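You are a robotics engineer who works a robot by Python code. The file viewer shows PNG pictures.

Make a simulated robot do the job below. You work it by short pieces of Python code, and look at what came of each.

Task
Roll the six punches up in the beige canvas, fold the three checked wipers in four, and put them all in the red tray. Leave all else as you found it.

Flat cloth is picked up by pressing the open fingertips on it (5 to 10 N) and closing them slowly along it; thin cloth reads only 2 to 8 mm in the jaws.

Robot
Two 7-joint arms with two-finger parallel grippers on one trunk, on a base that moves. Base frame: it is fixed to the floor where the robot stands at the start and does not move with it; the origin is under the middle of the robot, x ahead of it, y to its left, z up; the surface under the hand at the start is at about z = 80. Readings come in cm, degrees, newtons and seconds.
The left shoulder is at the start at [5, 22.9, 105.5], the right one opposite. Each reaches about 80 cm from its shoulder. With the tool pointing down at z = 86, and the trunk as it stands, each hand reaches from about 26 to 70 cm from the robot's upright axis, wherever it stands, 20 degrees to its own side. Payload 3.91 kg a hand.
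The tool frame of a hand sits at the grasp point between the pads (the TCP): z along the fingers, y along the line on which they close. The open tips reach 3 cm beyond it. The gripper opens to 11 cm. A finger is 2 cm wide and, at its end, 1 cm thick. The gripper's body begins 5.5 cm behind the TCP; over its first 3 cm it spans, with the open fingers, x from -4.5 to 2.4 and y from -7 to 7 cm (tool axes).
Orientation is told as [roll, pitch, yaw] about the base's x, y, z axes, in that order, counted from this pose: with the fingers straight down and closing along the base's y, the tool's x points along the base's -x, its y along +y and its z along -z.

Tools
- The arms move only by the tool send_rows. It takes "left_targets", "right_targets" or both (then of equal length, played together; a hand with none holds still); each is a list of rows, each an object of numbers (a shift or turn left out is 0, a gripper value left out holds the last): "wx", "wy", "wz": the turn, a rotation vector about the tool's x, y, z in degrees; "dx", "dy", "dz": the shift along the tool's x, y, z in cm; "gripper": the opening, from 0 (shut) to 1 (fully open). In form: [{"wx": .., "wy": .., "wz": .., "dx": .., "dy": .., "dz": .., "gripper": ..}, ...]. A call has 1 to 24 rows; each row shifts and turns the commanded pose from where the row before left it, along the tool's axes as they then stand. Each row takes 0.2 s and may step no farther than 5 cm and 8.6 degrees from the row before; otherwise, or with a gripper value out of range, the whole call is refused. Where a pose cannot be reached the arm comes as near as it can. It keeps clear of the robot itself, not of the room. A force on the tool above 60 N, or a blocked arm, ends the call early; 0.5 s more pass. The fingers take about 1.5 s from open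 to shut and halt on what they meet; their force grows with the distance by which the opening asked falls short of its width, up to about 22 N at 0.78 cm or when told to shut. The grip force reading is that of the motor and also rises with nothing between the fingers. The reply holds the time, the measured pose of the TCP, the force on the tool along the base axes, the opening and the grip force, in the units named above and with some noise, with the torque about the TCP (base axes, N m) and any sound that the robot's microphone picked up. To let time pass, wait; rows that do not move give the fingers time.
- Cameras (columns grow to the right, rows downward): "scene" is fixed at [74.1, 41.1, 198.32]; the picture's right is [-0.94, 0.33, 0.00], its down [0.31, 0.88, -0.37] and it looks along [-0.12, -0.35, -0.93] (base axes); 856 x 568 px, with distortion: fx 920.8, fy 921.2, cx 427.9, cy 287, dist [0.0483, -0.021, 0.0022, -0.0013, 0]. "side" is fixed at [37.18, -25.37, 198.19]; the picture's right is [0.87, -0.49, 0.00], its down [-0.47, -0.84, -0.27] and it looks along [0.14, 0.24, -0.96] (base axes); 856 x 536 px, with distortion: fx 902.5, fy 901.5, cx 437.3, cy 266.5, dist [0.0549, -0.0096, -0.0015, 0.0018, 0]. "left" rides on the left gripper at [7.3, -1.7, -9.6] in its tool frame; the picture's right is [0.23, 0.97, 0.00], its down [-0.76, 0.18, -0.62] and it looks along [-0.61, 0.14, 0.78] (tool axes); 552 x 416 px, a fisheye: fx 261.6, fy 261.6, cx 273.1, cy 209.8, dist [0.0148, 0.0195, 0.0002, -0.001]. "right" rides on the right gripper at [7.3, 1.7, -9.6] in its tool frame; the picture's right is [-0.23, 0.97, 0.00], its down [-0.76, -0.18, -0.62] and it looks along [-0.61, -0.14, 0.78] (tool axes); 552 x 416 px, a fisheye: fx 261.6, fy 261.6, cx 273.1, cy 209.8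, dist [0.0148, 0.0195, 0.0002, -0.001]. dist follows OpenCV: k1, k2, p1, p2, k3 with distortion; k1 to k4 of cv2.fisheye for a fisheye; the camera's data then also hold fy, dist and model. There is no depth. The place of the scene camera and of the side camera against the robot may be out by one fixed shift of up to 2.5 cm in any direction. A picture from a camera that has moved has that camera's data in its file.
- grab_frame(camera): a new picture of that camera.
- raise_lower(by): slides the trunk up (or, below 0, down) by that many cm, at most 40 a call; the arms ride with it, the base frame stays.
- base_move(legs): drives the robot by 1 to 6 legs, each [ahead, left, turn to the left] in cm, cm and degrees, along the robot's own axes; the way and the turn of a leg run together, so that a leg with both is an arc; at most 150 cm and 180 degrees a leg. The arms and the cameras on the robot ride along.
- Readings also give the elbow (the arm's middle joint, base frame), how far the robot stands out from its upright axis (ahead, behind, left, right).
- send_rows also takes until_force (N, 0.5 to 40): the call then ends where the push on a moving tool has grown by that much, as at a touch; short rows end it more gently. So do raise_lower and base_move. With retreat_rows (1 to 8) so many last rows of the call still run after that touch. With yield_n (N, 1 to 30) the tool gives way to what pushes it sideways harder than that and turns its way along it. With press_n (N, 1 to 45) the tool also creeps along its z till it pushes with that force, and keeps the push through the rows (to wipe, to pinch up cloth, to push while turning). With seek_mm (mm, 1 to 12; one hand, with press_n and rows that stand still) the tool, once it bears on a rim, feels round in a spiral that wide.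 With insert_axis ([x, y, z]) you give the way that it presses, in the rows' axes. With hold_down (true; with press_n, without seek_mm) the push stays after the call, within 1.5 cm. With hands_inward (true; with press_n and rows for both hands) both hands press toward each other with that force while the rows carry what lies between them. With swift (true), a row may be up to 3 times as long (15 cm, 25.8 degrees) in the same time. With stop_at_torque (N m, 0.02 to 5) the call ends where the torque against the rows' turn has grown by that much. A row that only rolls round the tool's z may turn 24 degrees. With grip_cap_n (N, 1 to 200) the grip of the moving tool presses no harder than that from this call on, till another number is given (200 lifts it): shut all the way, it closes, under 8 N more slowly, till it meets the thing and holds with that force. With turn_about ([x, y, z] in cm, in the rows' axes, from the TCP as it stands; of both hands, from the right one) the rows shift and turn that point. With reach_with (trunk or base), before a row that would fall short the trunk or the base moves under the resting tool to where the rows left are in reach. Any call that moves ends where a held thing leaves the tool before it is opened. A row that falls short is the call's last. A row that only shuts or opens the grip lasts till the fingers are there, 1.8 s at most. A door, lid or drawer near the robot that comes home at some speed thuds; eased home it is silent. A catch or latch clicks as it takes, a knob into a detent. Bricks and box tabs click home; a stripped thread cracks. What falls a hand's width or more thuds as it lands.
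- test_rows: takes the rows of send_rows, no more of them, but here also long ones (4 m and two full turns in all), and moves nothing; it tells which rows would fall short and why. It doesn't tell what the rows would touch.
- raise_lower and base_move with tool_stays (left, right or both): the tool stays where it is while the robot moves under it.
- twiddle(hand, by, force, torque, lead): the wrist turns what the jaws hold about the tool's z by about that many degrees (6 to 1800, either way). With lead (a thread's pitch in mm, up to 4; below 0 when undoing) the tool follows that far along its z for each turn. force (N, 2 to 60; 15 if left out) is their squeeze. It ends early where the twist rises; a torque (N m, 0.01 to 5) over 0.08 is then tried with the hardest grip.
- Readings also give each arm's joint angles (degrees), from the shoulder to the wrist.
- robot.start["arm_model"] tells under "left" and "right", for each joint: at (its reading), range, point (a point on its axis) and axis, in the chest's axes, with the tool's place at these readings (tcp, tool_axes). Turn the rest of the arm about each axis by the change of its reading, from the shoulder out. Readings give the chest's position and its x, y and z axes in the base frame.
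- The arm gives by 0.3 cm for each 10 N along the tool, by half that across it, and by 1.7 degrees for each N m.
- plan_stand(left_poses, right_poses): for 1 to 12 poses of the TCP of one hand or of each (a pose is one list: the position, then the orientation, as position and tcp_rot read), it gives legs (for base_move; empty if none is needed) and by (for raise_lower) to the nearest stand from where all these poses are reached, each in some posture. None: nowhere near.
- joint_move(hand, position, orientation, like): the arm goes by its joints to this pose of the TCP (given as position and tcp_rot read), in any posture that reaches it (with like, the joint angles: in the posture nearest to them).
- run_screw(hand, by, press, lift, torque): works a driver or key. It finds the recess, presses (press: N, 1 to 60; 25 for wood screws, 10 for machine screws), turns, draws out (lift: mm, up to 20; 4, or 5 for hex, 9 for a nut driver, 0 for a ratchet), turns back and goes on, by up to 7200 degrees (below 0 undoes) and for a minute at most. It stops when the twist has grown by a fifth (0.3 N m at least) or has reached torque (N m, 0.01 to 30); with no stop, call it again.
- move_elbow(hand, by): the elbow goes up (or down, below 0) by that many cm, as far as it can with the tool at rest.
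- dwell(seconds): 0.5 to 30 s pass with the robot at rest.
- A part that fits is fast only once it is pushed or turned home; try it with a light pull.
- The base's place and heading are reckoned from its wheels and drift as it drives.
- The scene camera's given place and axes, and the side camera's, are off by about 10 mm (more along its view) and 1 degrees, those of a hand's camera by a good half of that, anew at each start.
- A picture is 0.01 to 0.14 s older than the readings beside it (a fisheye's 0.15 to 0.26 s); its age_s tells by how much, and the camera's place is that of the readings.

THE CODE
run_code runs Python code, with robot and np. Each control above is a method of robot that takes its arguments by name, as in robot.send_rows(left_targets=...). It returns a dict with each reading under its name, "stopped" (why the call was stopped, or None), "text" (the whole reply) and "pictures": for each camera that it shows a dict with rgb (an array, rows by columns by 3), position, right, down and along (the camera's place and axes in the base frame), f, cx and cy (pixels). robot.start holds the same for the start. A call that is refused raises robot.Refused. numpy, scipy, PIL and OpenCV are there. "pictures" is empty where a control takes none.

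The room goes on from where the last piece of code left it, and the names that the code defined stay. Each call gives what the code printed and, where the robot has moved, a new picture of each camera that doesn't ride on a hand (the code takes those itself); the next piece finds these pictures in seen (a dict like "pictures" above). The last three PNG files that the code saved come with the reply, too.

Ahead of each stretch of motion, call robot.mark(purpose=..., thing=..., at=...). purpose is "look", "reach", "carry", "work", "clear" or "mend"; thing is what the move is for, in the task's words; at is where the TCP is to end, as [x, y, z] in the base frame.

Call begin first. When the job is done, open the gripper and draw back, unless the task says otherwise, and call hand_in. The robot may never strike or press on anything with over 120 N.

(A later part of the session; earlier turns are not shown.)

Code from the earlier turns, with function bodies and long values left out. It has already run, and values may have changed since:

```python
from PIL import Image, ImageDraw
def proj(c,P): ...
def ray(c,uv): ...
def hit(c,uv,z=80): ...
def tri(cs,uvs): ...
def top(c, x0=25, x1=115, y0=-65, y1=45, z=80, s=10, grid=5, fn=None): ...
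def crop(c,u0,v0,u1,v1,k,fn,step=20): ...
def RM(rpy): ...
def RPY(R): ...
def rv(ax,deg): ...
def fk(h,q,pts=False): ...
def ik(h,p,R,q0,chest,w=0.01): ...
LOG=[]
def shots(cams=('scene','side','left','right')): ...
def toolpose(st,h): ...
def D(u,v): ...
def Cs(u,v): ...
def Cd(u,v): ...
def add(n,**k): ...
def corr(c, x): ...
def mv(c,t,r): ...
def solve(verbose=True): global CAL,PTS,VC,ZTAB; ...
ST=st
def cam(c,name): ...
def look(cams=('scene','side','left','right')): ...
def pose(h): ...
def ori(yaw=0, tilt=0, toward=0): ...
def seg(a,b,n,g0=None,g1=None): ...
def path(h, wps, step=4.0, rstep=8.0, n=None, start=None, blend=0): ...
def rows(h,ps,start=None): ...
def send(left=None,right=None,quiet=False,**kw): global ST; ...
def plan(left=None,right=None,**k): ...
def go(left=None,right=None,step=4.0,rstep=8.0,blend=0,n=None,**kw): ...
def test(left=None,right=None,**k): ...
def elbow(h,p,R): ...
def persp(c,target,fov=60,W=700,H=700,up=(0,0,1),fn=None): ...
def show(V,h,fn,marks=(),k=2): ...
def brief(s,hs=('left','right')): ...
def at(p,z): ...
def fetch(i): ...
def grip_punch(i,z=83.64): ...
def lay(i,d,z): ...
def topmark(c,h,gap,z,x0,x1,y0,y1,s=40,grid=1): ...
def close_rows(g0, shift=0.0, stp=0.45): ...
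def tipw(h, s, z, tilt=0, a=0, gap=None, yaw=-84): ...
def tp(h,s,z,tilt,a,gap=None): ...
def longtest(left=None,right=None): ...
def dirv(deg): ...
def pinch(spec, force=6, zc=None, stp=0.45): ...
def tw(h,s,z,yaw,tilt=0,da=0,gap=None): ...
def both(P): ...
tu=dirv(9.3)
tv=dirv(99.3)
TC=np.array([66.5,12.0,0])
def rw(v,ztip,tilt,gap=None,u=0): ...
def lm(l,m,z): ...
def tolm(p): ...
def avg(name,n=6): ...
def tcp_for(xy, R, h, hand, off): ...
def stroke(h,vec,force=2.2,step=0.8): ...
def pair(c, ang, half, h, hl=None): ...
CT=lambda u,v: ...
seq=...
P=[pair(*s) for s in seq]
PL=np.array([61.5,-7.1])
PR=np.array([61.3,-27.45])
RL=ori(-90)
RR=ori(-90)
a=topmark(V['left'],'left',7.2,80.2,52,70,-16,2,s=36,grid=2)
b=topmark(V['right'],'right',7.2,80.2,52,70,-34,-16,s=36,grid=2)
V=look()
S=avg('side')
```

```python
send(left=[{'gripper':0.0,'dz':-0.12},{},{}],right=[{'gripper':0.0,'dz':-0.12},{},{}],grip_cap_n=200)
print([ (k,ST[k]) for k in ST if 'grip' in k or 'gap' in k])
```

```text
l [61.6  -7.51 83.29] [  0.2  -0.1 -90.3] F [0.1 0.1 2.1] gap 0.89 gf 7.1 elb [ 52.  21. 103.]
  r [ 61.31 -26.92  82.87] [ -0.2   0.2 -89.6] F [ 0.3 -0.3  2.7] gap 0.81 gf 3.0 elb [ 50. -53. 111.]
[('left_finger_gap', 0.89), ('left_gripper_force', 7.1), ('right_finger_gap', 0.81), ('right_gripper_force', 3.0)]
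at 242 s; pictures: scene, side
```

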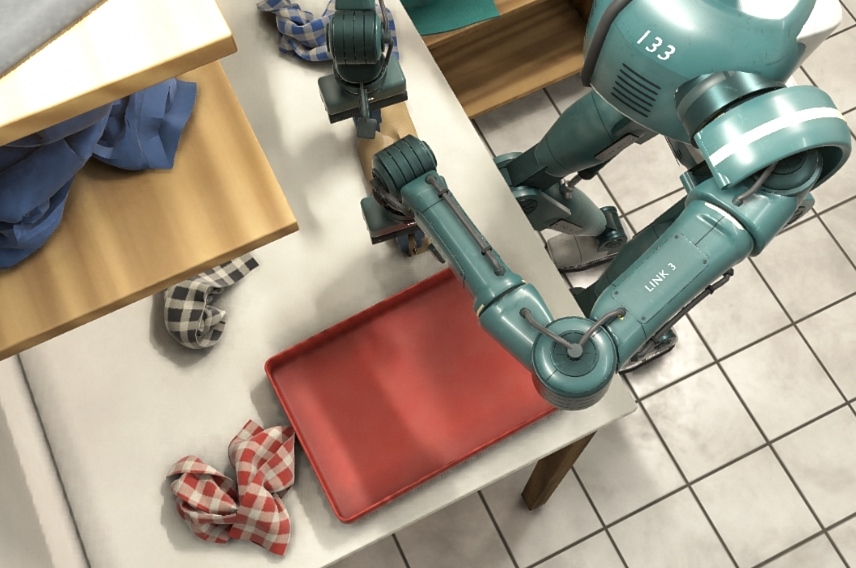

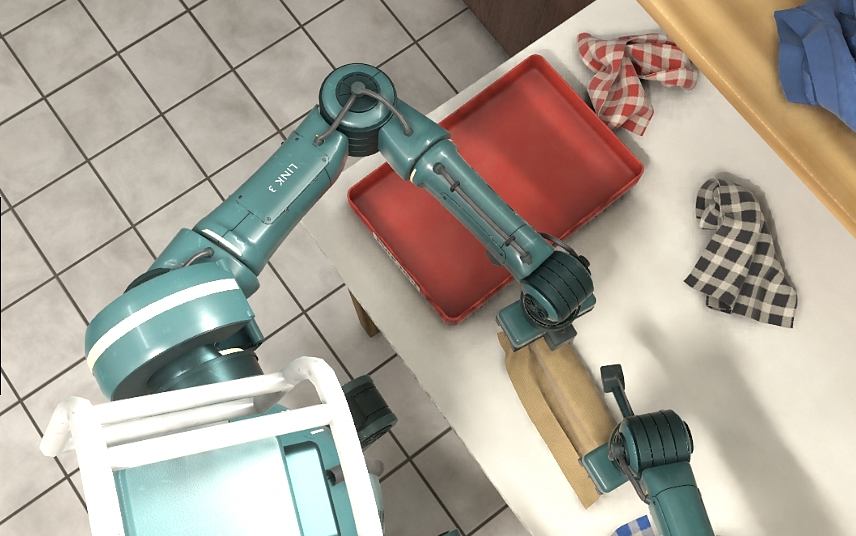

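```python
send(left=[{'gripper':0.0}],right=[{'gripper':0.0}],grip_cap_n=21)
print(ST['text'])
```

```text
l [61.6  -7.51 83.29] [  0.2  -0.1 -90.3] F [0.2 0.3 2.4] gap 0.89 gf 6.6 elb [ 52.  21. 103.]
  r [ 61.31 -26.92  82.87] [ -0.2   0.2 -89.6] F [ 0.4 -0.3  2.7] gap 0.81 gf 3.3 elb [ 50. -53. 111.]
clock: 242.3
left_position: [61.6, -7.51, 83.29]
left_tcp_rot: [0.2, -0.1, -90.3]
left_force: [0.2, 0.3, 2.4]
left_mean force: [0.07, 0.24, 2.38]
left_torque: [0.02, 0.05, 0.0]
left_finger_gap: 0.89
left_gripper_force: 6.6
left_joint angles: [85.4, 28.0, -90.4, 103.6, 85.2, -88.3, -14.8]
left_elbow: [52.11, 21.01, 103.31]
right_position: [61.31, -26.92, 82.87]
right_tcp_rot: [-0.2, 0.2, -89.6]
right_force: [0.4, -0.3, 2.7]
right_mean force: [0.33, -0.24, 2.61]
right_torque: [-0.01, 0.06, 0.01]
right_finger_gap: 0.81
right_gripper_force: 3.3
right_joint angles: [104.2, 33.8, -114.1, 108.2, -83.1, 71.1, -19.6]
right_elbow: [50.18, -53.3, 111.31]
left joints allow a turn about the tool's z of: [150.0, -190.0]
right joints allow a turn about the tool's z of: [200.0, -150.0]
trunk travel left (down, up): [-27.3, 23.0]
robot x, y, heading: [18.93, -14.07, 0.1]
stands out: [48.0, 30.0, 41.0, 45.0]
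chest position: [18.96, -14.73, 105.56]
chest axes: [[1.0, 0.0022, 0.0003], [-0.0022, 1.0, 0.0], [-0.0003, 0.0, 1.0]]
at 242 s; pictures: scene, side
```

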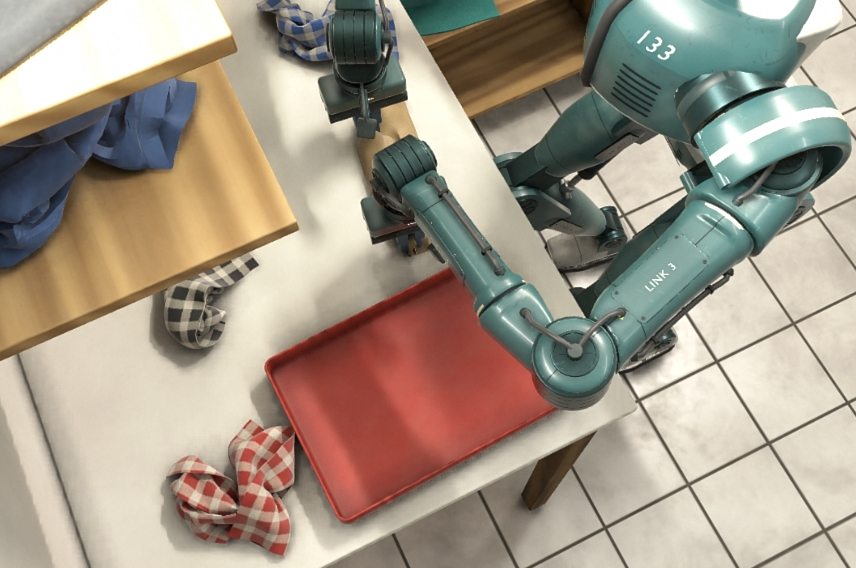

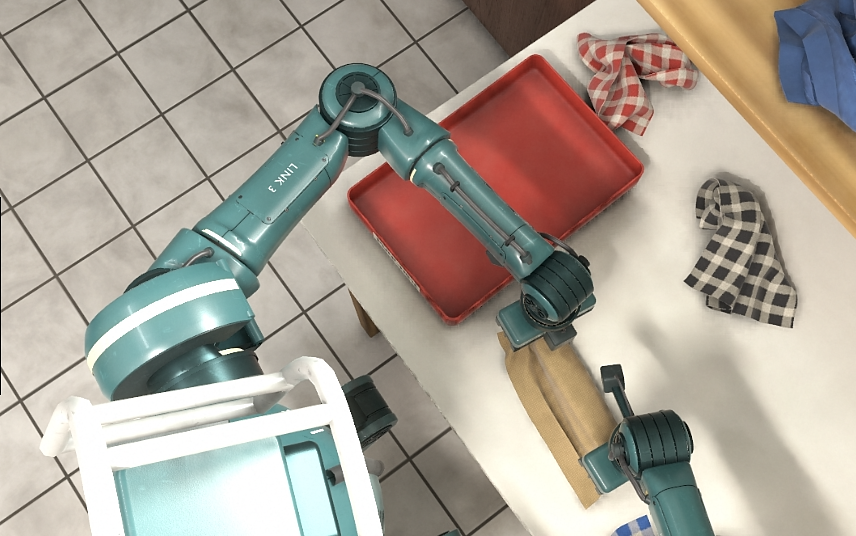

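```python
send_cap_reset=True
prev={}
for t in LOG:
    d={l.split(':')[0]:l.split(':',1)[1] for l in t.split('\n') if ':' in l}
    for h in('left','right'):
        g=float(d[h+'_finger_gap']);f=float(d[h+'_gripper_force'])
        key=(round(g,1),round(f/4))
        if f>1.5 and prev.get(h)!=key: print(d['clock'],h,g,f,d[h+'_position'],d[h+'_force'])
        prev[h]=key
```

```text
8.2 left 1.18 21.8  [55.29, 8.29, 83.56]  [0.6, -0.1, 0.3]
 17.3 left 1.18 21.9  [60.01, 8.76, 83.71]  [0.1, 0.2, -0.1]
 19.8 left 1.18 22.1  [58.72, -21.02, 85.43]  [0.1, 0.1, -1.2]
 25.9 left 1.18 21.9  [64.54, 9.93, 83.65]  [0.2, -0.2, 0.2]
 28.6 left 1.18 22.1  [60.14, -20.79, 85.25]  [0.4, -0.1, -0.7]
 29.5 left 1.18 21.5  [60.03, -20.83, 84.44]  [0.1, -0.3, -0.8]
 34.6 left 1.18 22.5  [69.08, 10.29, 83.63]  [0.0, -0.3, 0.3]
 37.4 left 1.18 21.6  [58.28, -21.05, 85.2]  [0.4, -0.1, -0.7]
 38.4 left 1.18 22.0  [58.17, -20.99, 84.37]  [0.1, 0.0, -0.8]
 43.8 left 1.18 21.8  [73.63, 11.39, 83.69]  [0.2, -0.5, -0.1]
 46.6 left 1.18 22.1  [59.64, -20.92, 86.29]  [0.1, 0.1, -1.0]
 53.5 left 1.18 22.1  [78.11, 11.71, 83.7]  [-0.1, -0.3, 0.2]
 56.4 left 1.18 21.9  [58.81, -20.87, 86.52]  [0.4, 0.3, -0.7]
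 70.5 left 0.7 7.2  [52.94, -9.96, 83.26]  [-1.9, -0.1, 8.3]
 70.5 right 0.18 19.4  [54.83, -28.78, 82.93]  [-1.3, -0.9, 7.2]
 73.2 left 0.18 22.5  [57.44, -9.47, 88.08]  [0.0, -0.5, -0.3]
 76.1 left 0.18 21.0  [63.71, -8.76, 85.66]  [0.4, -0.4, -0.1]
 77.2 left 0.18 22.1  [64.63, -8.76, 84.58]  [0.4, -0.3, -0.1]
 81.3 left 0.0 17.1  [60.99, -8.58, 85.21]  [0.3, -0.1, 0.0]
 81.3 right 0.0 17.5  [61.65, -28.72, 85.24]  [0.2, 0.1, 0.1]
 92.5 left 0.0 16.1  [74.18, -6.9, 83.4]  [-1.2, 1.0, 7.3]
 92.5 right 0.18 18.3  [75.64, -28.26, 82.79]  [0.5, -0.9, 4.4]
 96.6 right 0.18 17.6  [74.27, -28.35, 85.81]  [0.1, 0.3, 0.0]
 98.5 left 0.18 22.0  [74.11, -8.34, 83.4]  [-0.3, 1.3, 7.7]
 98.5 right 0.18 18.1  [74.27, -28.34, 85.78]  [0.2, 0.2, 0.0]
 99.7 left 0.18 21.3  [72.61, -8.22, 86.36]  [0.1, -0.3, 0.2]
 103.5 left 0.18 22.0  [60.95, -9.58, 96.85]  [0.3, -1.8, -0.3]
 106.7 left 0.18 21.9  [50.52, -10.91, 86.42]  [0.7, -2.4, 0.4]
 107.6 left 0.18 22.0  [50.9, -10.9, 84.83]  [0.8, -1.9, 0.5]
 107.6 right 0.18 18.0  [52.47, -30.24, 84.48]  [-0.4, 2.0, -0.2]
 117.1 left 4.81 20.1  [61.51, -21.03, 83.52]  [0.5, -0.3, 0.2]
 118.5 left 1.37 20.9  [61.52, -21.0, 86.0]  [0.5, -0.3, 0.3]
 120.3 left 1.33 21.8  [61.54, -21.07, 88.02]  [0.3, -0.2, -5.2]
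 121.1 left 1.33 22.5  [61.54, -21.07, 87.98]  [0.2, -0.1, -5.2]
 122.9 left 0.0 17.5  [62.68, -17.58, 94.2]  [0.1, -0.7, 0.2]
 128.1 left 1.18 22.5  [50.76, -7.13, 83.21]  [0.0, 0.1, 0.3]
 133.2 left 1.18 21.9  [54.07, 2.07, 90.99]  [-0.1, -0.1, -0.7]
 135.1 left 1.18 22.2  [54.06, 2.07, 90.98]  [0.2, -0.1, -0.7]
 135.6 left 1.18 21.7  [54.05, 2.07, 91.0]  [-0.1, -0.2, -0.7]
 138.8 left 1.18 22.2  [54.05, 2.07, 90.99]  [0.1, -0.2, -0.7]
 138.8 right 0.18 21.9  [61.37, -18.32, 84.04]  [0.0, -0.1, 4.9]
 141.2 left 1.18 21.7  [54.08, 2.08, 90.98]  [0.0, -0.1, -0.4]
 143.3 right 0.18 22.0  [77.25, -21.69, 84.6]  [-1.2, 0.4, -0.1]
 144.0 left 1.18 22.1  [54.07, 2.07, 90.98]  [-0.1, -0.2, -0.4]
 147.2 left 1.18 21.9  [54.06, 2.07, 90.98]  [0.0, -0.1, -0.7]
 147.2 right 0.0 17.7  [69.6, -27.22, 84.27]  [-0.1, 0.3, -0.2]
 148.2 left 1.18 22.1  [54.07, 2.06, 90.98]  [0.2, -0.1, -0.7]
 152.4 left 1.18 21.7  [54.05, 2.08, 90.99]  [0.1, -0.1, -0.7]
 169.5 left 1.18 22.3  [54.07, 2.07, 90.98]  [0.0, -0.2, -0.7]
 170.7 left 1.18 21.8  [54.07, 2.07, 90.98]  [0.0, -0.1, -0.6]
 171.7 right 1.18 22.1  [57.56, -18.68, 83.15]  [0.2, 0.3, 0.2]
 173.3 left 1.18 22.3  [54.06, 2.07, 90.99]  [0.1, -0.1, -0.6]
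 174.9 left 1.18 21.8  [54.06, 2.07, 90.98]  [0.2, 0.0, -0.5]
 174.9 right 1.18 21.9  [66.73, -20.58, 84.18]  [0.2, -0.1, 1.0]
 176.7 left 1.18 22.1  [54.06, 2.07, 90.98]  [0.0, -0.3, -0.4]
 188.1 left 0.18 22.3  [61.26, -7.48, 83.29]  [0.2, 1.6, 6.5]
 188.1 right 0.18 22.1  [57.49, -25.79, 82.92]  [-0.6, -1.2, 6.8]
 191.0 left 0.18 21.5  [51.99, -8.12, 83.82]  [1.0, -0.6, -0.2]
 194.5 right 0.18 21.5  [64.35, -26.2, 85.35]  [-0.1, 1.6, 0.0]
 195.6 left 0.18 22.0  [65.07, -8.79, 84.95]  [-0.2, -1.0, 0.2]
 195.6 right 0.18 22.0  [64.95, -25.87, 84.54]  [-0.1, 0.4, 0.9]
 199.9 left 0.0 18.1  [66.67, -16.67, 86.44]  [-0.7, 0.4, 0.1]
 199.9 right 0.0 17.7  [68.06, -39.0, 89.48]  [0.0, 0.1, 0.0]
 202.0 left 0.0 17.7  [65.91, -17.09, 83.55]  [0.2, -0.1, 0.9]
 213.2 left 0.18 21.8  [68.55, -13.19, 83.38]  [-0.8, -1.2, 4.9]
 213.2 right 0.89 7.5  [73.99, -28.19, 82.84]  [-2.0, 0.3, 6.0]
 214.1 left 0.18 22.3  [68.57, -13.19, 83.38]  [-1.4, -1.2, 5.6]
 215.2 left 0.18 21.9  [68.58, -13.19, 83.38]  [-1.3, -0.9, 5.7]
 215.2 right 0.85 6.1  [74.01, -28.17, 82.91]  [0.1, 0.0, 0.6]
 219.0 left 0.18 22.1  [64.29, -8.63, 92.97]  [0.2, -0.5, -0.2]
 239.3 left 0.89 6.7  [61.61, -7.51, 83.29]  [-0.3, 0.6, 4.1]
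 239.3 right 0.85 3.2  [61.32, -26.92, 82.87]  [-0.1, -0.8, 4.7]
at 242 s; pictures: none, as the robot has not moved
```

```python
send(left=[{'gripper':0.035},{},{}],right=[{'gripper':0.035},{},{}],grip_cap_n=200)
send(left=[{'gripper':0.0},{},{}],right=[{'gripper':0.0},{},{}])
```

```text
l [61.63 -7.53 83.3 ] [  0.2  -0.1 -90.3] F [0.4 0.2 2.5] gap 0.78 gf 14.2 elb [ 52.  21. 103.]
  r [ 61.33 -26.91  82.88] [ -0.3   0.3 -89.5] F [-0.8  0.3  2.7] gap 0.55 gf 5.9 elb [ 50. -53. 111.]
  l [61.63 -7.53 83.3 ] [  0.2  -0.1 -90.3] F [ 0.3 -0.1  2.4] gap 0.78 gf 14.4 elb [ 52.  21. 103.]
  r [ 61.29 -26.88  82.88] [  0.2   0.2 -89.5] F [0.3 0.2 3. ] gap 0.44 gf 21.5 elb [ 50. -53. 111.]
at 245 s; pictures: scene, side
```

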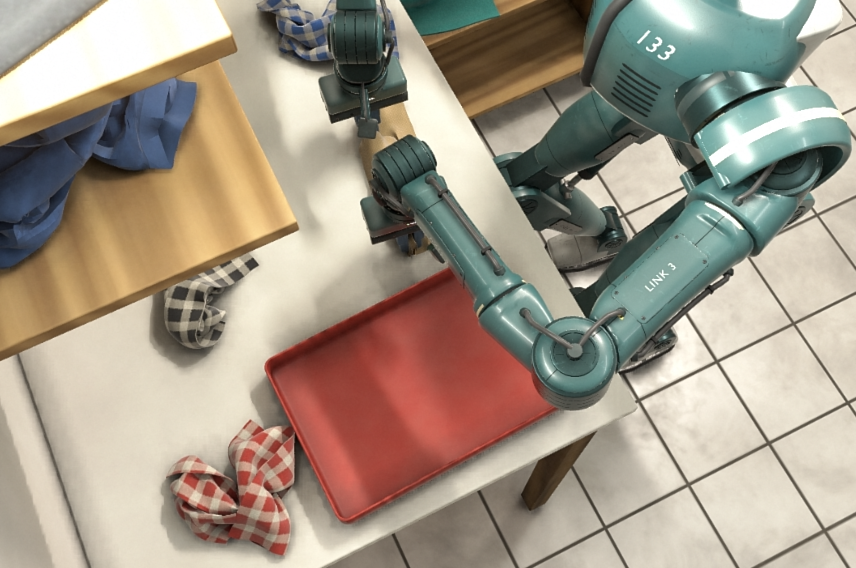

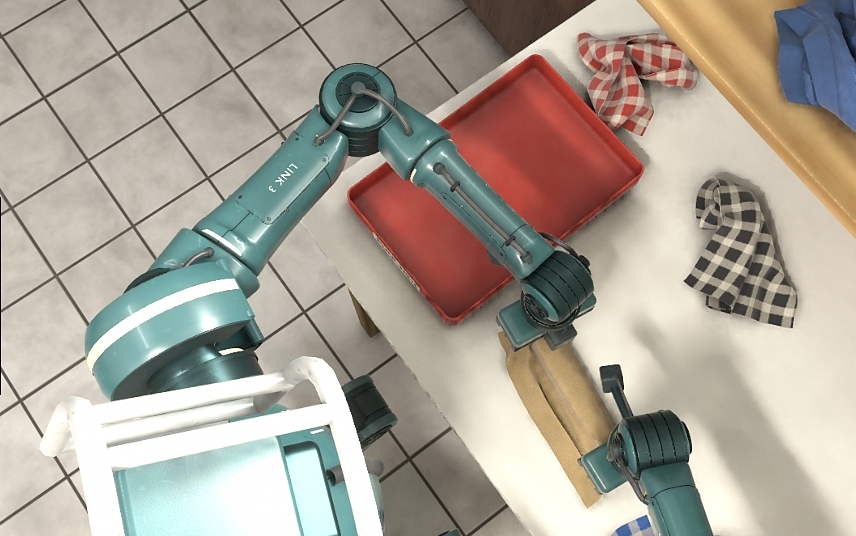

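```python
robot.mark(purpose='carry',thing='canvas roll into the red tray',at=[76.7,6.5,84.5])
go(left=[(np.array([61.6,-7.9,85.3]),ori(-90)),(np.array([61.6,-8.2,87.3]),ori(-90))],right=[(np.array([61.3,-26.55,84.9]),ori(-90)),(np.array([61.3,-26.3,86.9]),ori(-90))],step=0.5)
send(left=[{},{}],right=[{},{}])
V=look();show(V,'left','b.png');show(V,'right','c.png')
S=avg('side');crop(S,460,290,680,520,4,'a.png')
```

```text
l [61.68 -8.21 87.15] [  0.1   0.  -89.8] F [ 0.2  0.7 -2.2] gap 0.67 gf 10.7 elb [ 52.  20. 105.]
  r [ 61.35 -26.28  86.9 ] [  0.   -0.4 -90. ] F [ 0.1 -0.9 -2.7] gap 0.41 gf 21.9 elb [ 50. -53. 113.]
  l [61.67 -8.21 87.12] [  0.1   0.  -89.8] F [ 0.2  0.7 -2.3] gap 0.67 gf 11.8 elb [ 52.  20. 105.]
  r [ 61.34 -26.28  86.91] [  0.   -0.4 -90. ] F [ 0.2 -0.7 -3. ] gap 0.41 gf 21.5 elb [ 50. -53. 113.]
at 247 s; pictures: scene, side, b.png, c.png, a.png
```

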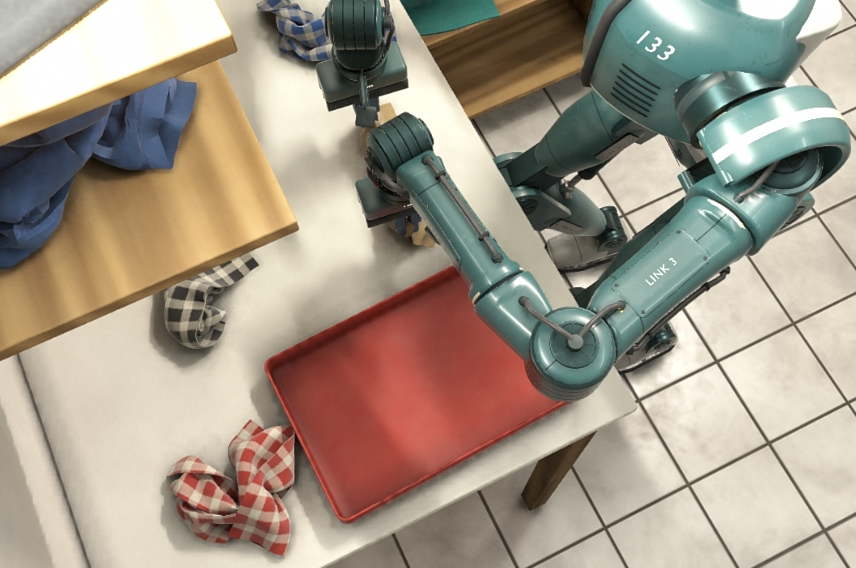

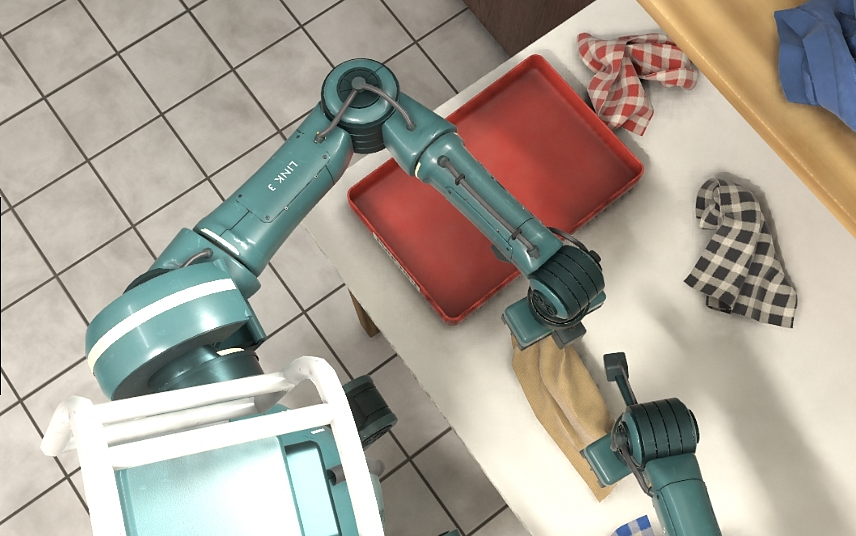

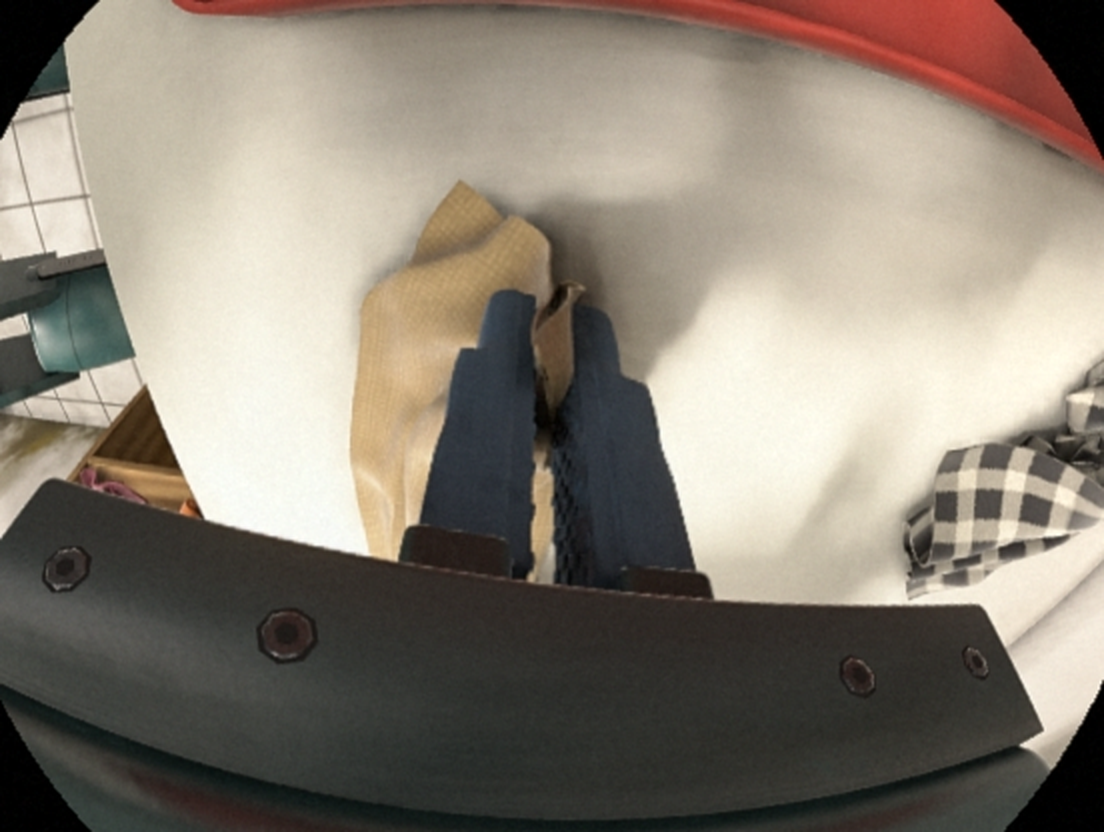

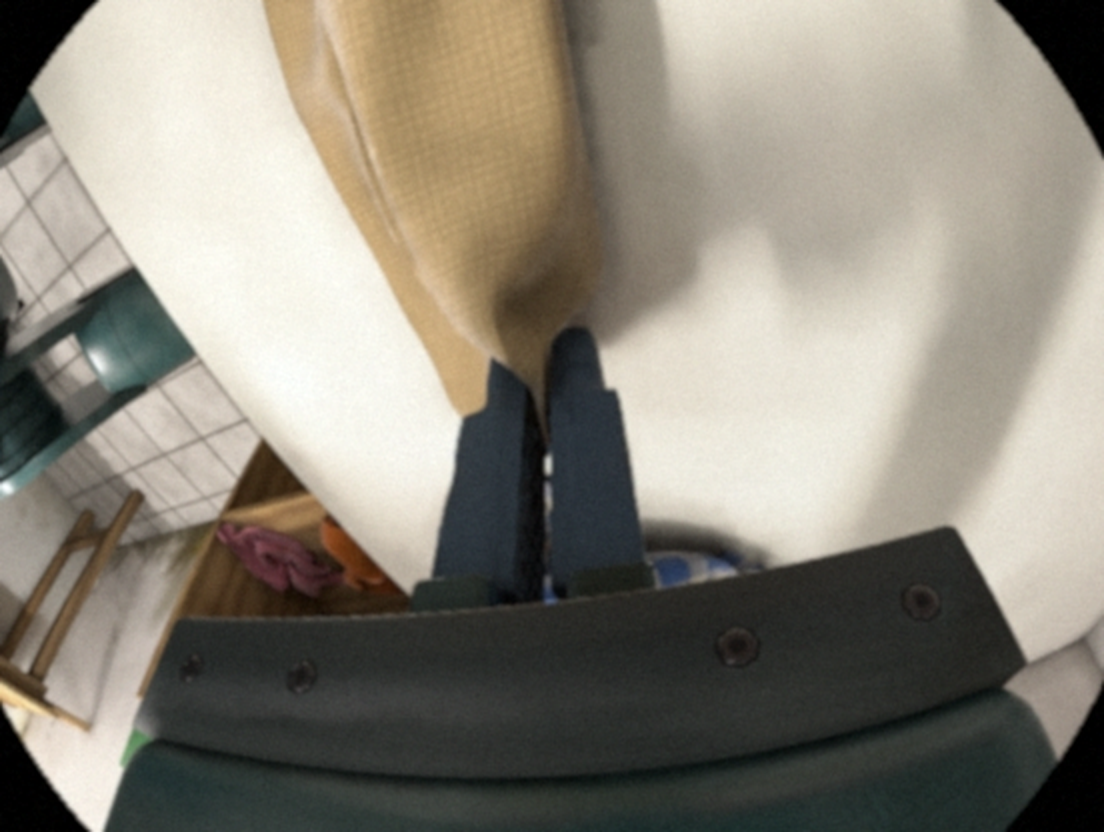

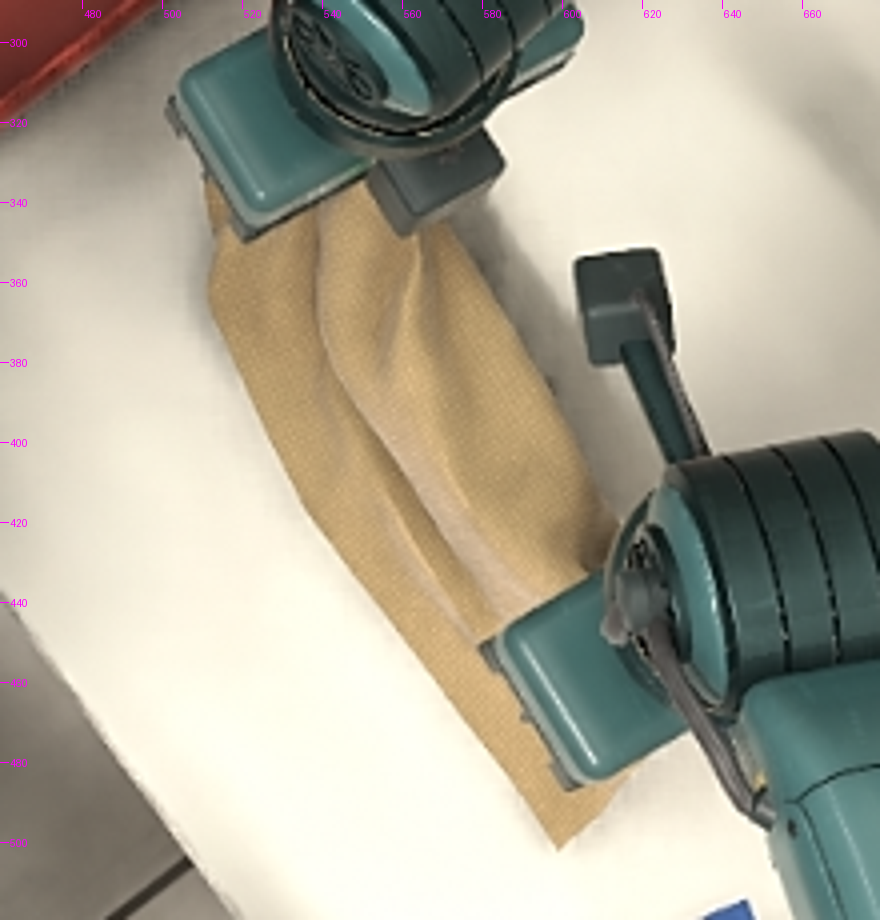

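```python
c0=np.array([61.5,-17.25]);c1=CT(0,-18.5)
seq=[(c0,90,9.3,5.0)]+[(c0+(c1-c0)*s,90-80.7*s,9.3,5.0+2.5*min(1,1.5*s)) for s in np.linspace(0,1,9)[1:]]
def pair(c,ang,half,h,tilt=0):
    d=dirv(ang)[:2];c=np.array(c[:2],float);R=ori(ang-180,tilt,ang-90)
    o=R@np.array([0,0,3.0])
    return (at(c+d*half,80.3+h)-o,R),(at(c-d*half,79.9+h)-o,R)
P=[pair(*s) for s in seq]
go(left=[p[0] for p in P],right=[p[1] for p in P],step=1.2,rstep=4.0)
V=look();show(V,'left','b.png');show(V,'right','c.png')
S=avg('scene');crop(S,240,150,480,330,4,'a.png')
```

```text
l [78.59 -4.74 90.95] [  -0.2   -0.2 -170.4] F [-1.1 -0.1 -0.9] gap 0.26 gf 2.9 elb [ 55.  13. 107.]
  r [60.4  -7.78 90.46] [  -0.2   -0.4 -171.2] F [ 0.2 -0.3 -1.1] gap 0.41 gf 21.6 elb [ 53. -36. 117.]
at 252 s; pictures: scene, side, b.png, c.png, a.png
```

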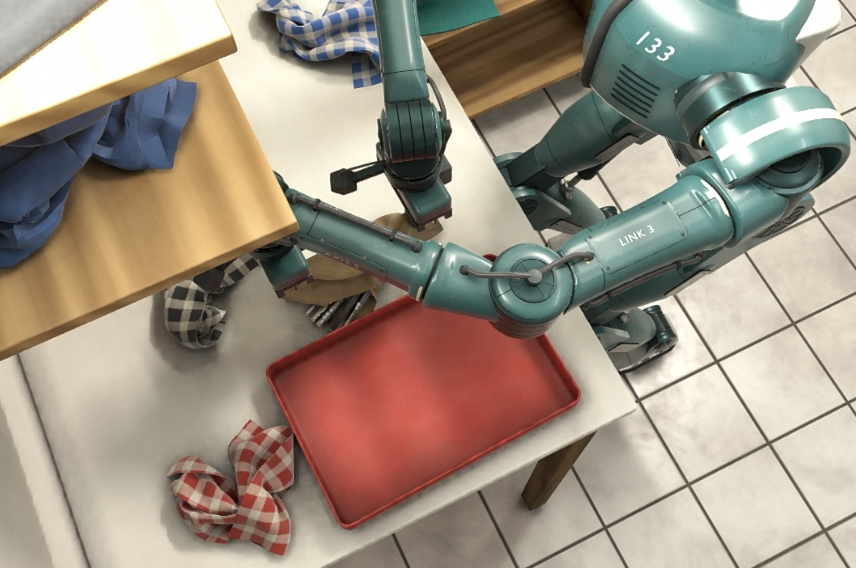

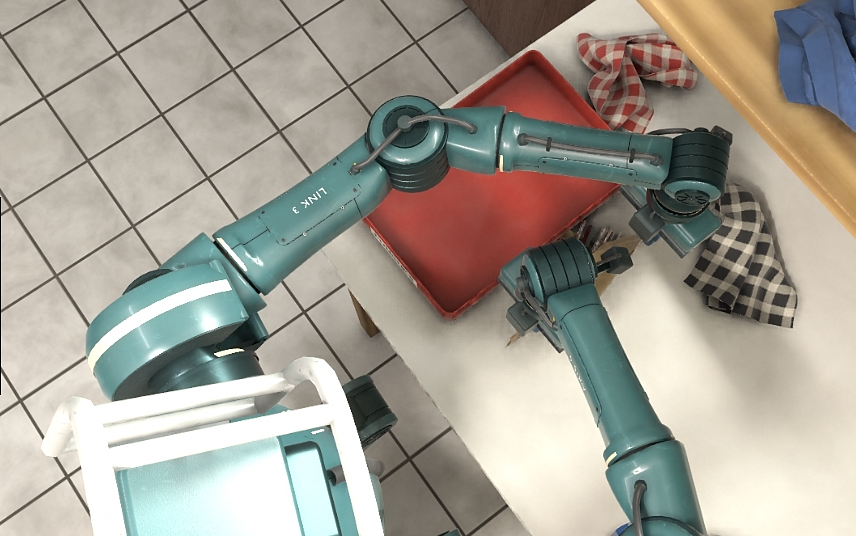

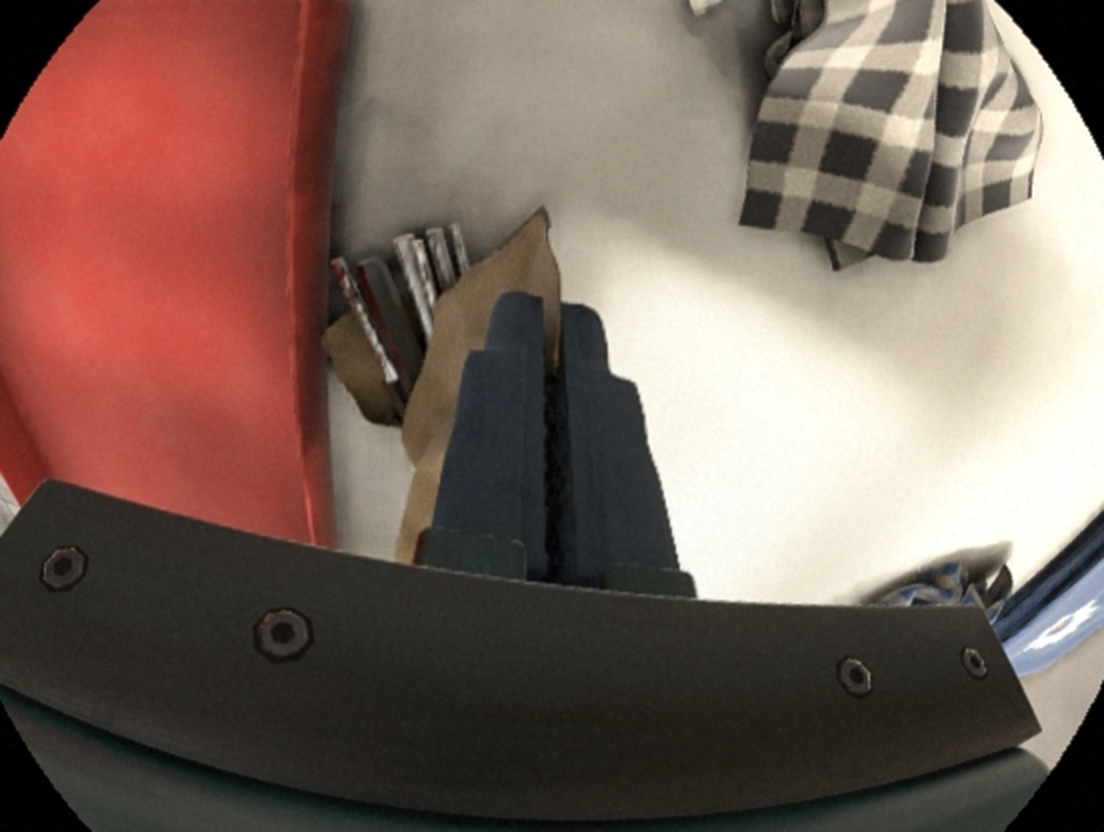

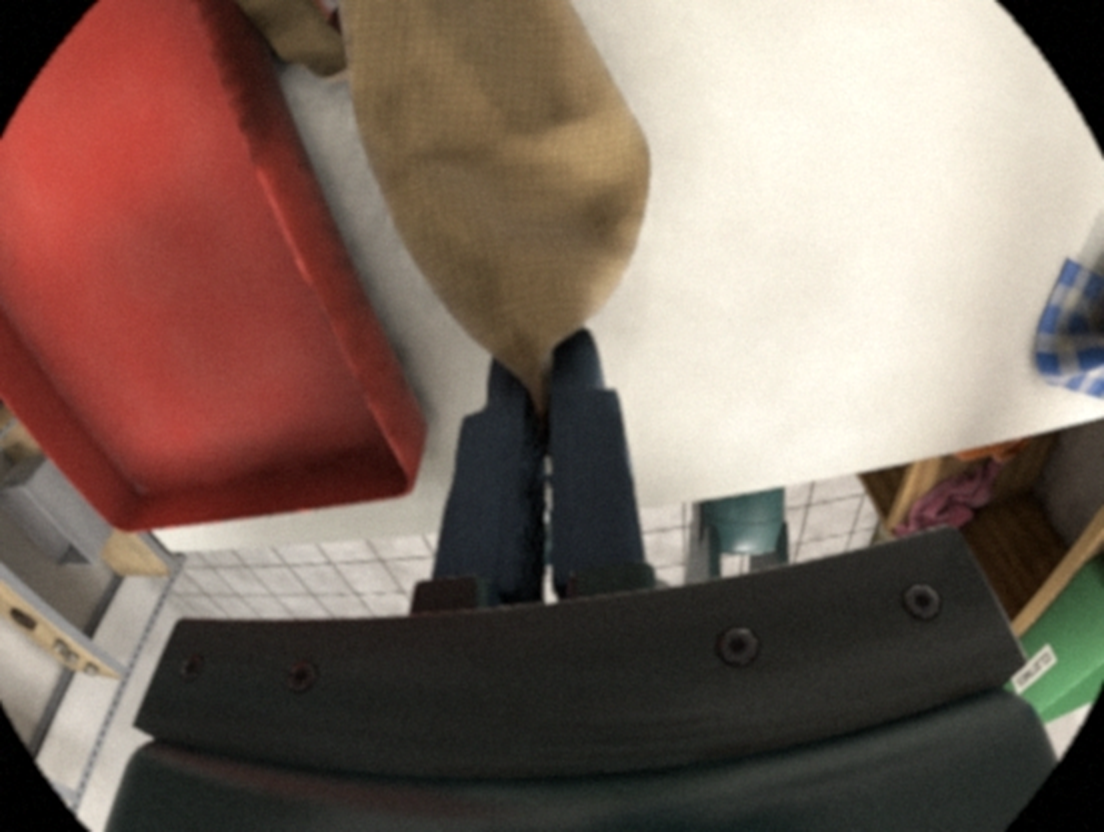

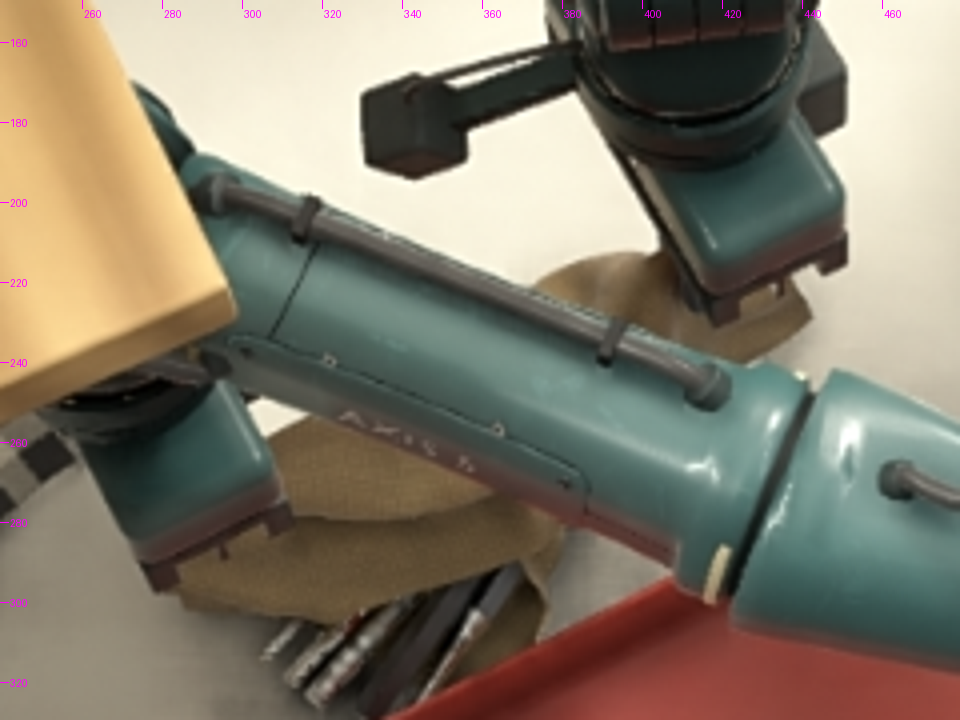

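```python
print(ST['text'])
L=avg('left',8);crop(L,130,70,330,290,5,'b.png')
S=avg('side',8);crop(S,490,180,690,360,5,'a.png')
C=avg('scene',8);crop(C,260,200,450,350,6,'c.png')
```

```text
clock: 252.2
left_position: [78.59, -4.74, 90.95]
left_tcp_rot: [-0.2, -0.2, -170.4]
left_force: [-1.1, -0.1, -0.9]
left_torque: [-0.02, 0.03, 0.01]
left_finger_gap: 0.26
left_gripper_force: 2.9
left_joint angles: [92.5, 12.5, -84.9, 52.9, 88.6, -96.2, -130.0]
left_elbow: [54.59, 13.01, 106.91]
right_position: [60.4, -7.78, 90.46]
right_tcp_rot: [-0.2, -0.4, -171.2]
right_force: [0.2, -0.3, -1.1]
right_torque: [0.0, 0.02, 0.02]
right_finger_gap: 0.41
right_gripper_force: 21.6
right_joint angles: [112.7, 0.6, -109.0, 86.2, -64.7, 74.2, 69.5]
right_elbow: [52.91, -36.0, 116.79]
left joints allow a turn about the tool's z of: [40.0, -300.0]
right joints allow a turn about the tool's z of: [130.0, -240.0]
trunk travel left (down, up): [-27.3, 23.0]
robot x, y, heading: [18.92, -14.06, 0.1]
stands out: [69.0, 30.0, 34.0, 30.0]
chest position: [18.98, -14.73, 105.37]
chest axes: [[1.0, 0.0022, -0.0001], [-0.0022, 1.0, 0.0], [0.0001, 0.0, 1.0]]
at 252 s; pictures: b.png, a.png, c.png
```

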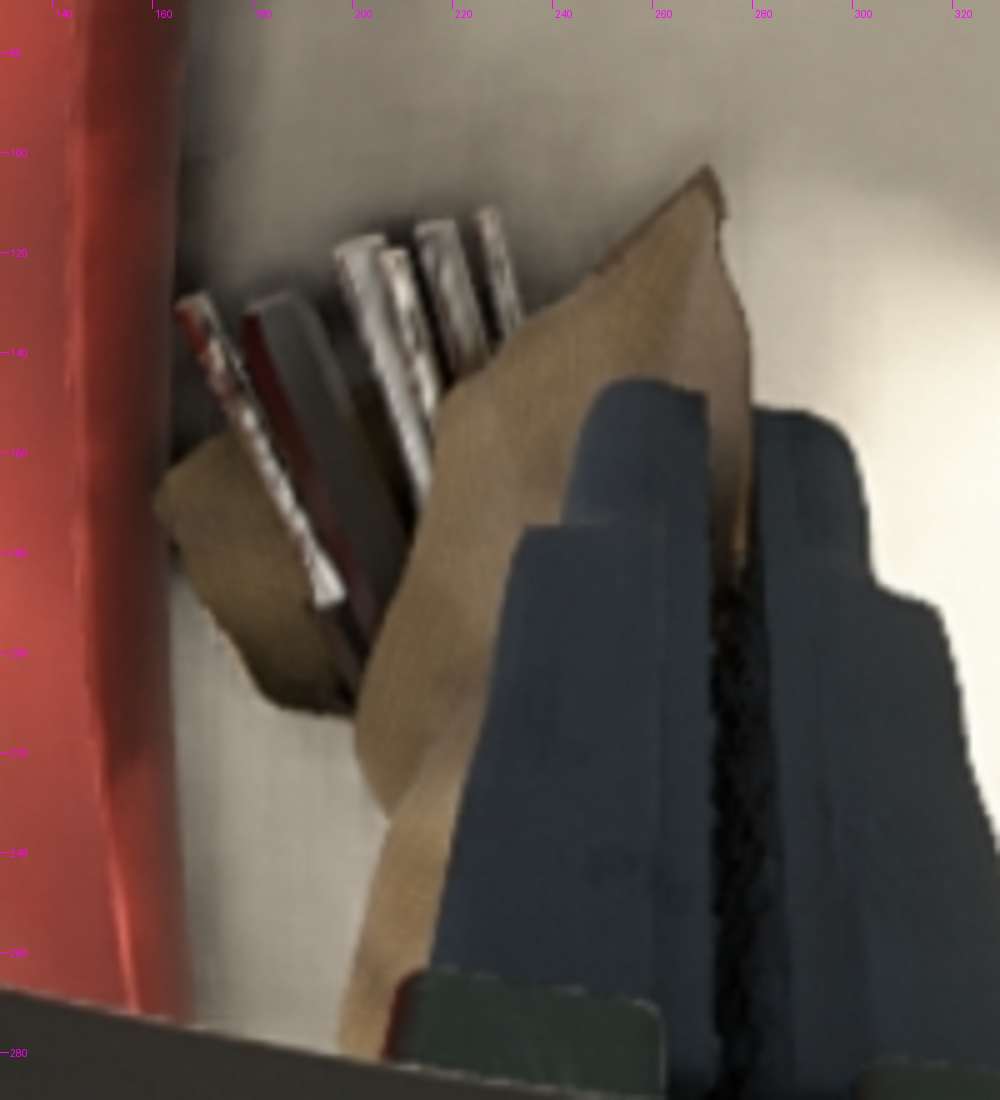

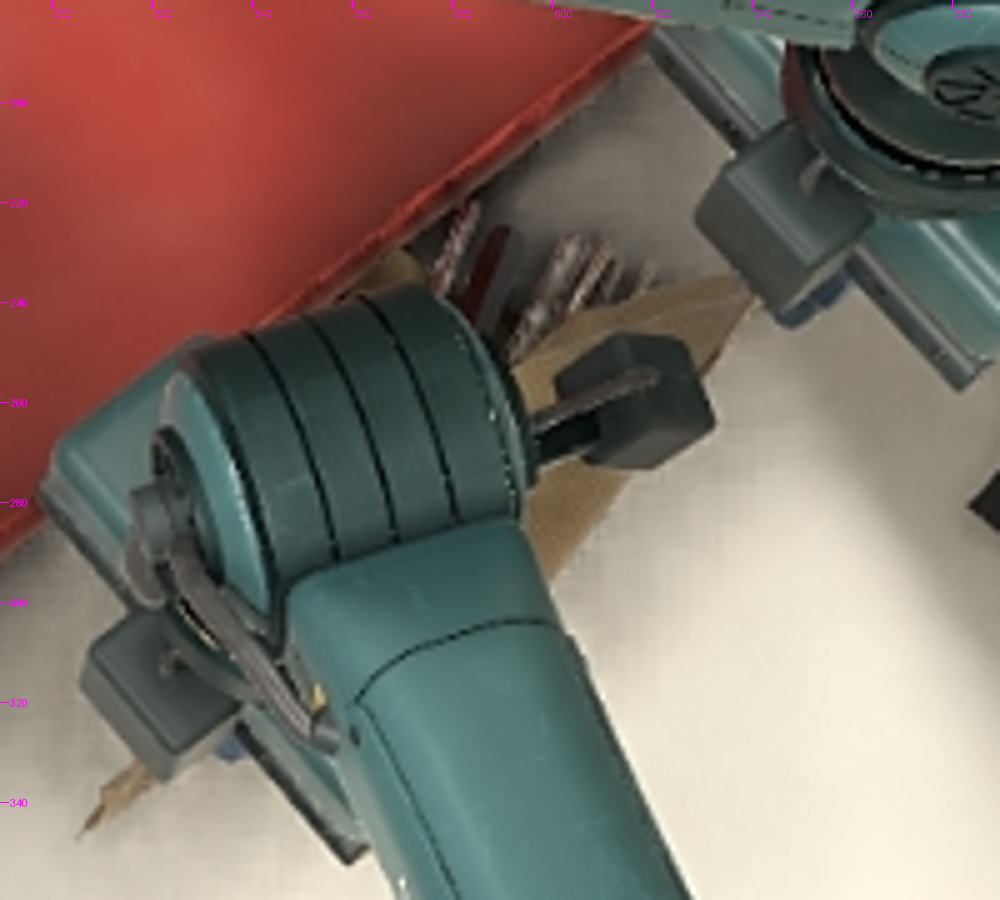

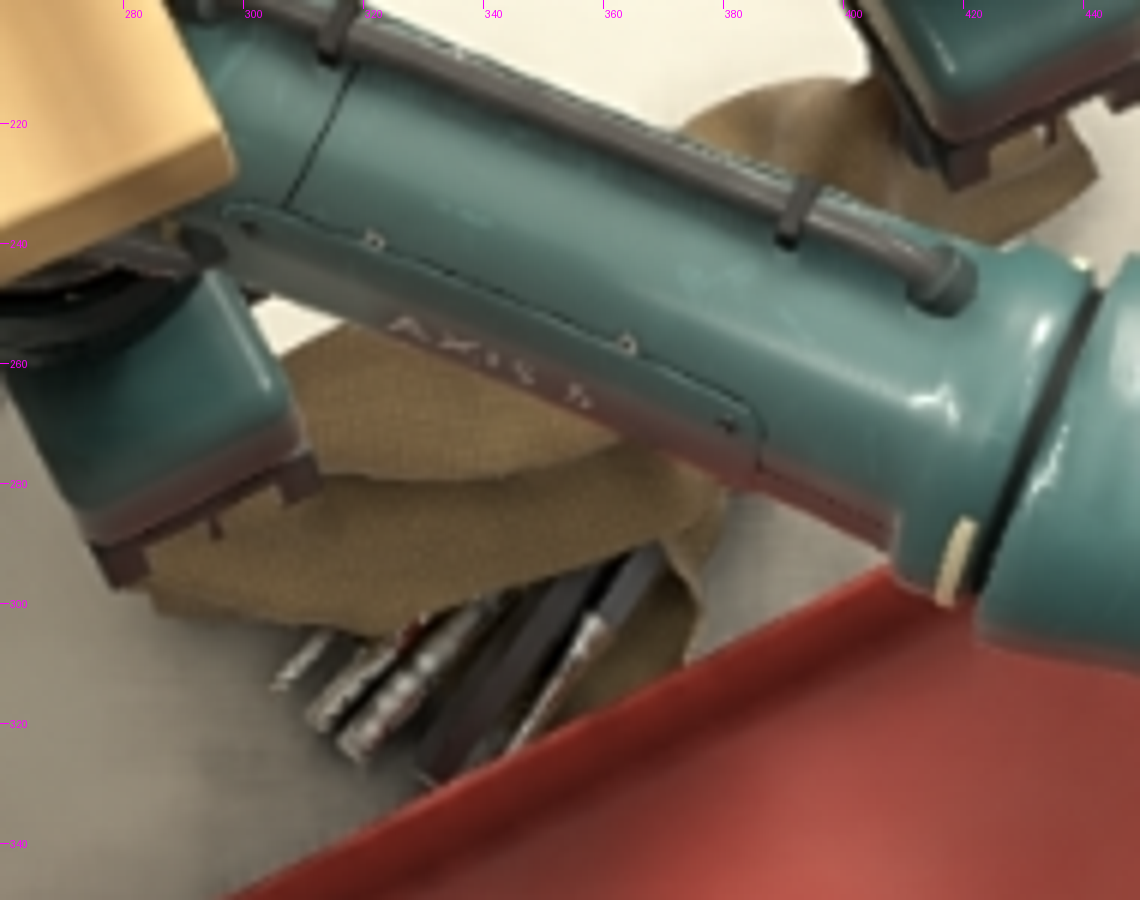

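```python
def c2(u0,v0,k): return lambda x,y:(u0+x/k-.5,v0+y/k-.5)
fl=c2(130,70,5);fc=c2(260,200,6);fs=c2(490,180,5)
for nm,a,b,c in [('E tip',fl(487,212),fc(277,685),fs(652,265)),('C tip',fl(360,243),fc(352,750),fs(572,240)),('B shoulder',fl(328,598),fc(598,622),None),('P6 butt',fl(270,300),fc(432,775),fs(505,230)),('B tip',fl(192,300),None,fs(470,203))]:
    cs=[(x,y) for x,y in((L,a),(C,b),(S,c)) if y is not None]
    print(nm,tri([x for x,y in cs],[y for x,y in cs]))
print('corner on bench',hit(L,[fl(155,505),fl(270,705),fl(230,430)],79.9).round(1))
print('tray corners scene',hit(C,[(267,372),(345,528),(581,398)],83).round(1),'before',hit(C,[(265,365),(343,522),(579,392)],83).round(1))
```

```text
E tip (array([77.89, -1.89, 81.4 ]), [0.1544260458085192, 0.053410802956908456, 0.11888548070227085])
C tip (array([76.66, -0.14, 80.8 ]), [0.10037439953724915, 0.13731180049950084, 0.10399165371780579])
B shoulder (array([70.68, -1.11, 81.28]), [0.08967237805396593, 0.0896723780539671])
P6 butt (array([75.23,  0.98, 80.7 ]), [0.05451310768530606, 0.057633854030686126, 0.060357805603573705])
B tip (array([74.79,  2.15, 80.69]), [0.08803989623722044, 0.08803989623721871])
corner on bench [[70.3  2.4 79.9]
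 [66.7 -0.5 79.9]
 [72.3  1.3 79.9]]
tray corners scene [[84.8  4.7 83. ]
 [81.  26.6 83. ]
 [48.  21.1 83. ]] before [[84.8  3.7 83. ]
 [81.  25.8 83. ]
 [47.9 20.3 83. ]]
at 252 s; pictures: none, as the robot has not moved
```

```python
robot.mark(purpose='mend',thing='canvas roll that came open at one end',at=[57.2,-30.1,84.5])
WR=[(np.array([61.5,-11.5,90.0]),ori(-155)),(np.array([63.3,-15.3,88.6]),ori(-138)),(np.array([61.3,-18.5,86.0]),ori(-128))]
WL=[(np.array([78.8,-5.6,90.5]),ori(-162),0.0),(np.array([78.8,-7.0,89.5]),ori(-154),0.0),(np.array([76.8,-9.2,87.8]),ori(-149),0.0)]
go(left=WL,right=WR,step=0.8,rstep=3.5,blend=0.5)
V=look();show(V,'left','b.png');show(V,'right','c.png')
S=avg('side');crop(S,470,190,720,420,4,'a.png')
```

```text
l [76.75 -9.19 87.76] [   0.1    0.4 -149.1] F [0.2 0.3 0.3] gap 0.26 gf 2.5 elb [ 55.  11. 105.]
  r [ 61.33 -18.45  86.07] [  -0.1    0.4 -127.9] F [ 0.6  0.8 -0.3] gap 0.41 gf 22.3 elb [ 53. -46. 114.]
at 258 s; pictures: scene, side, b.png, c.png, a.png
```

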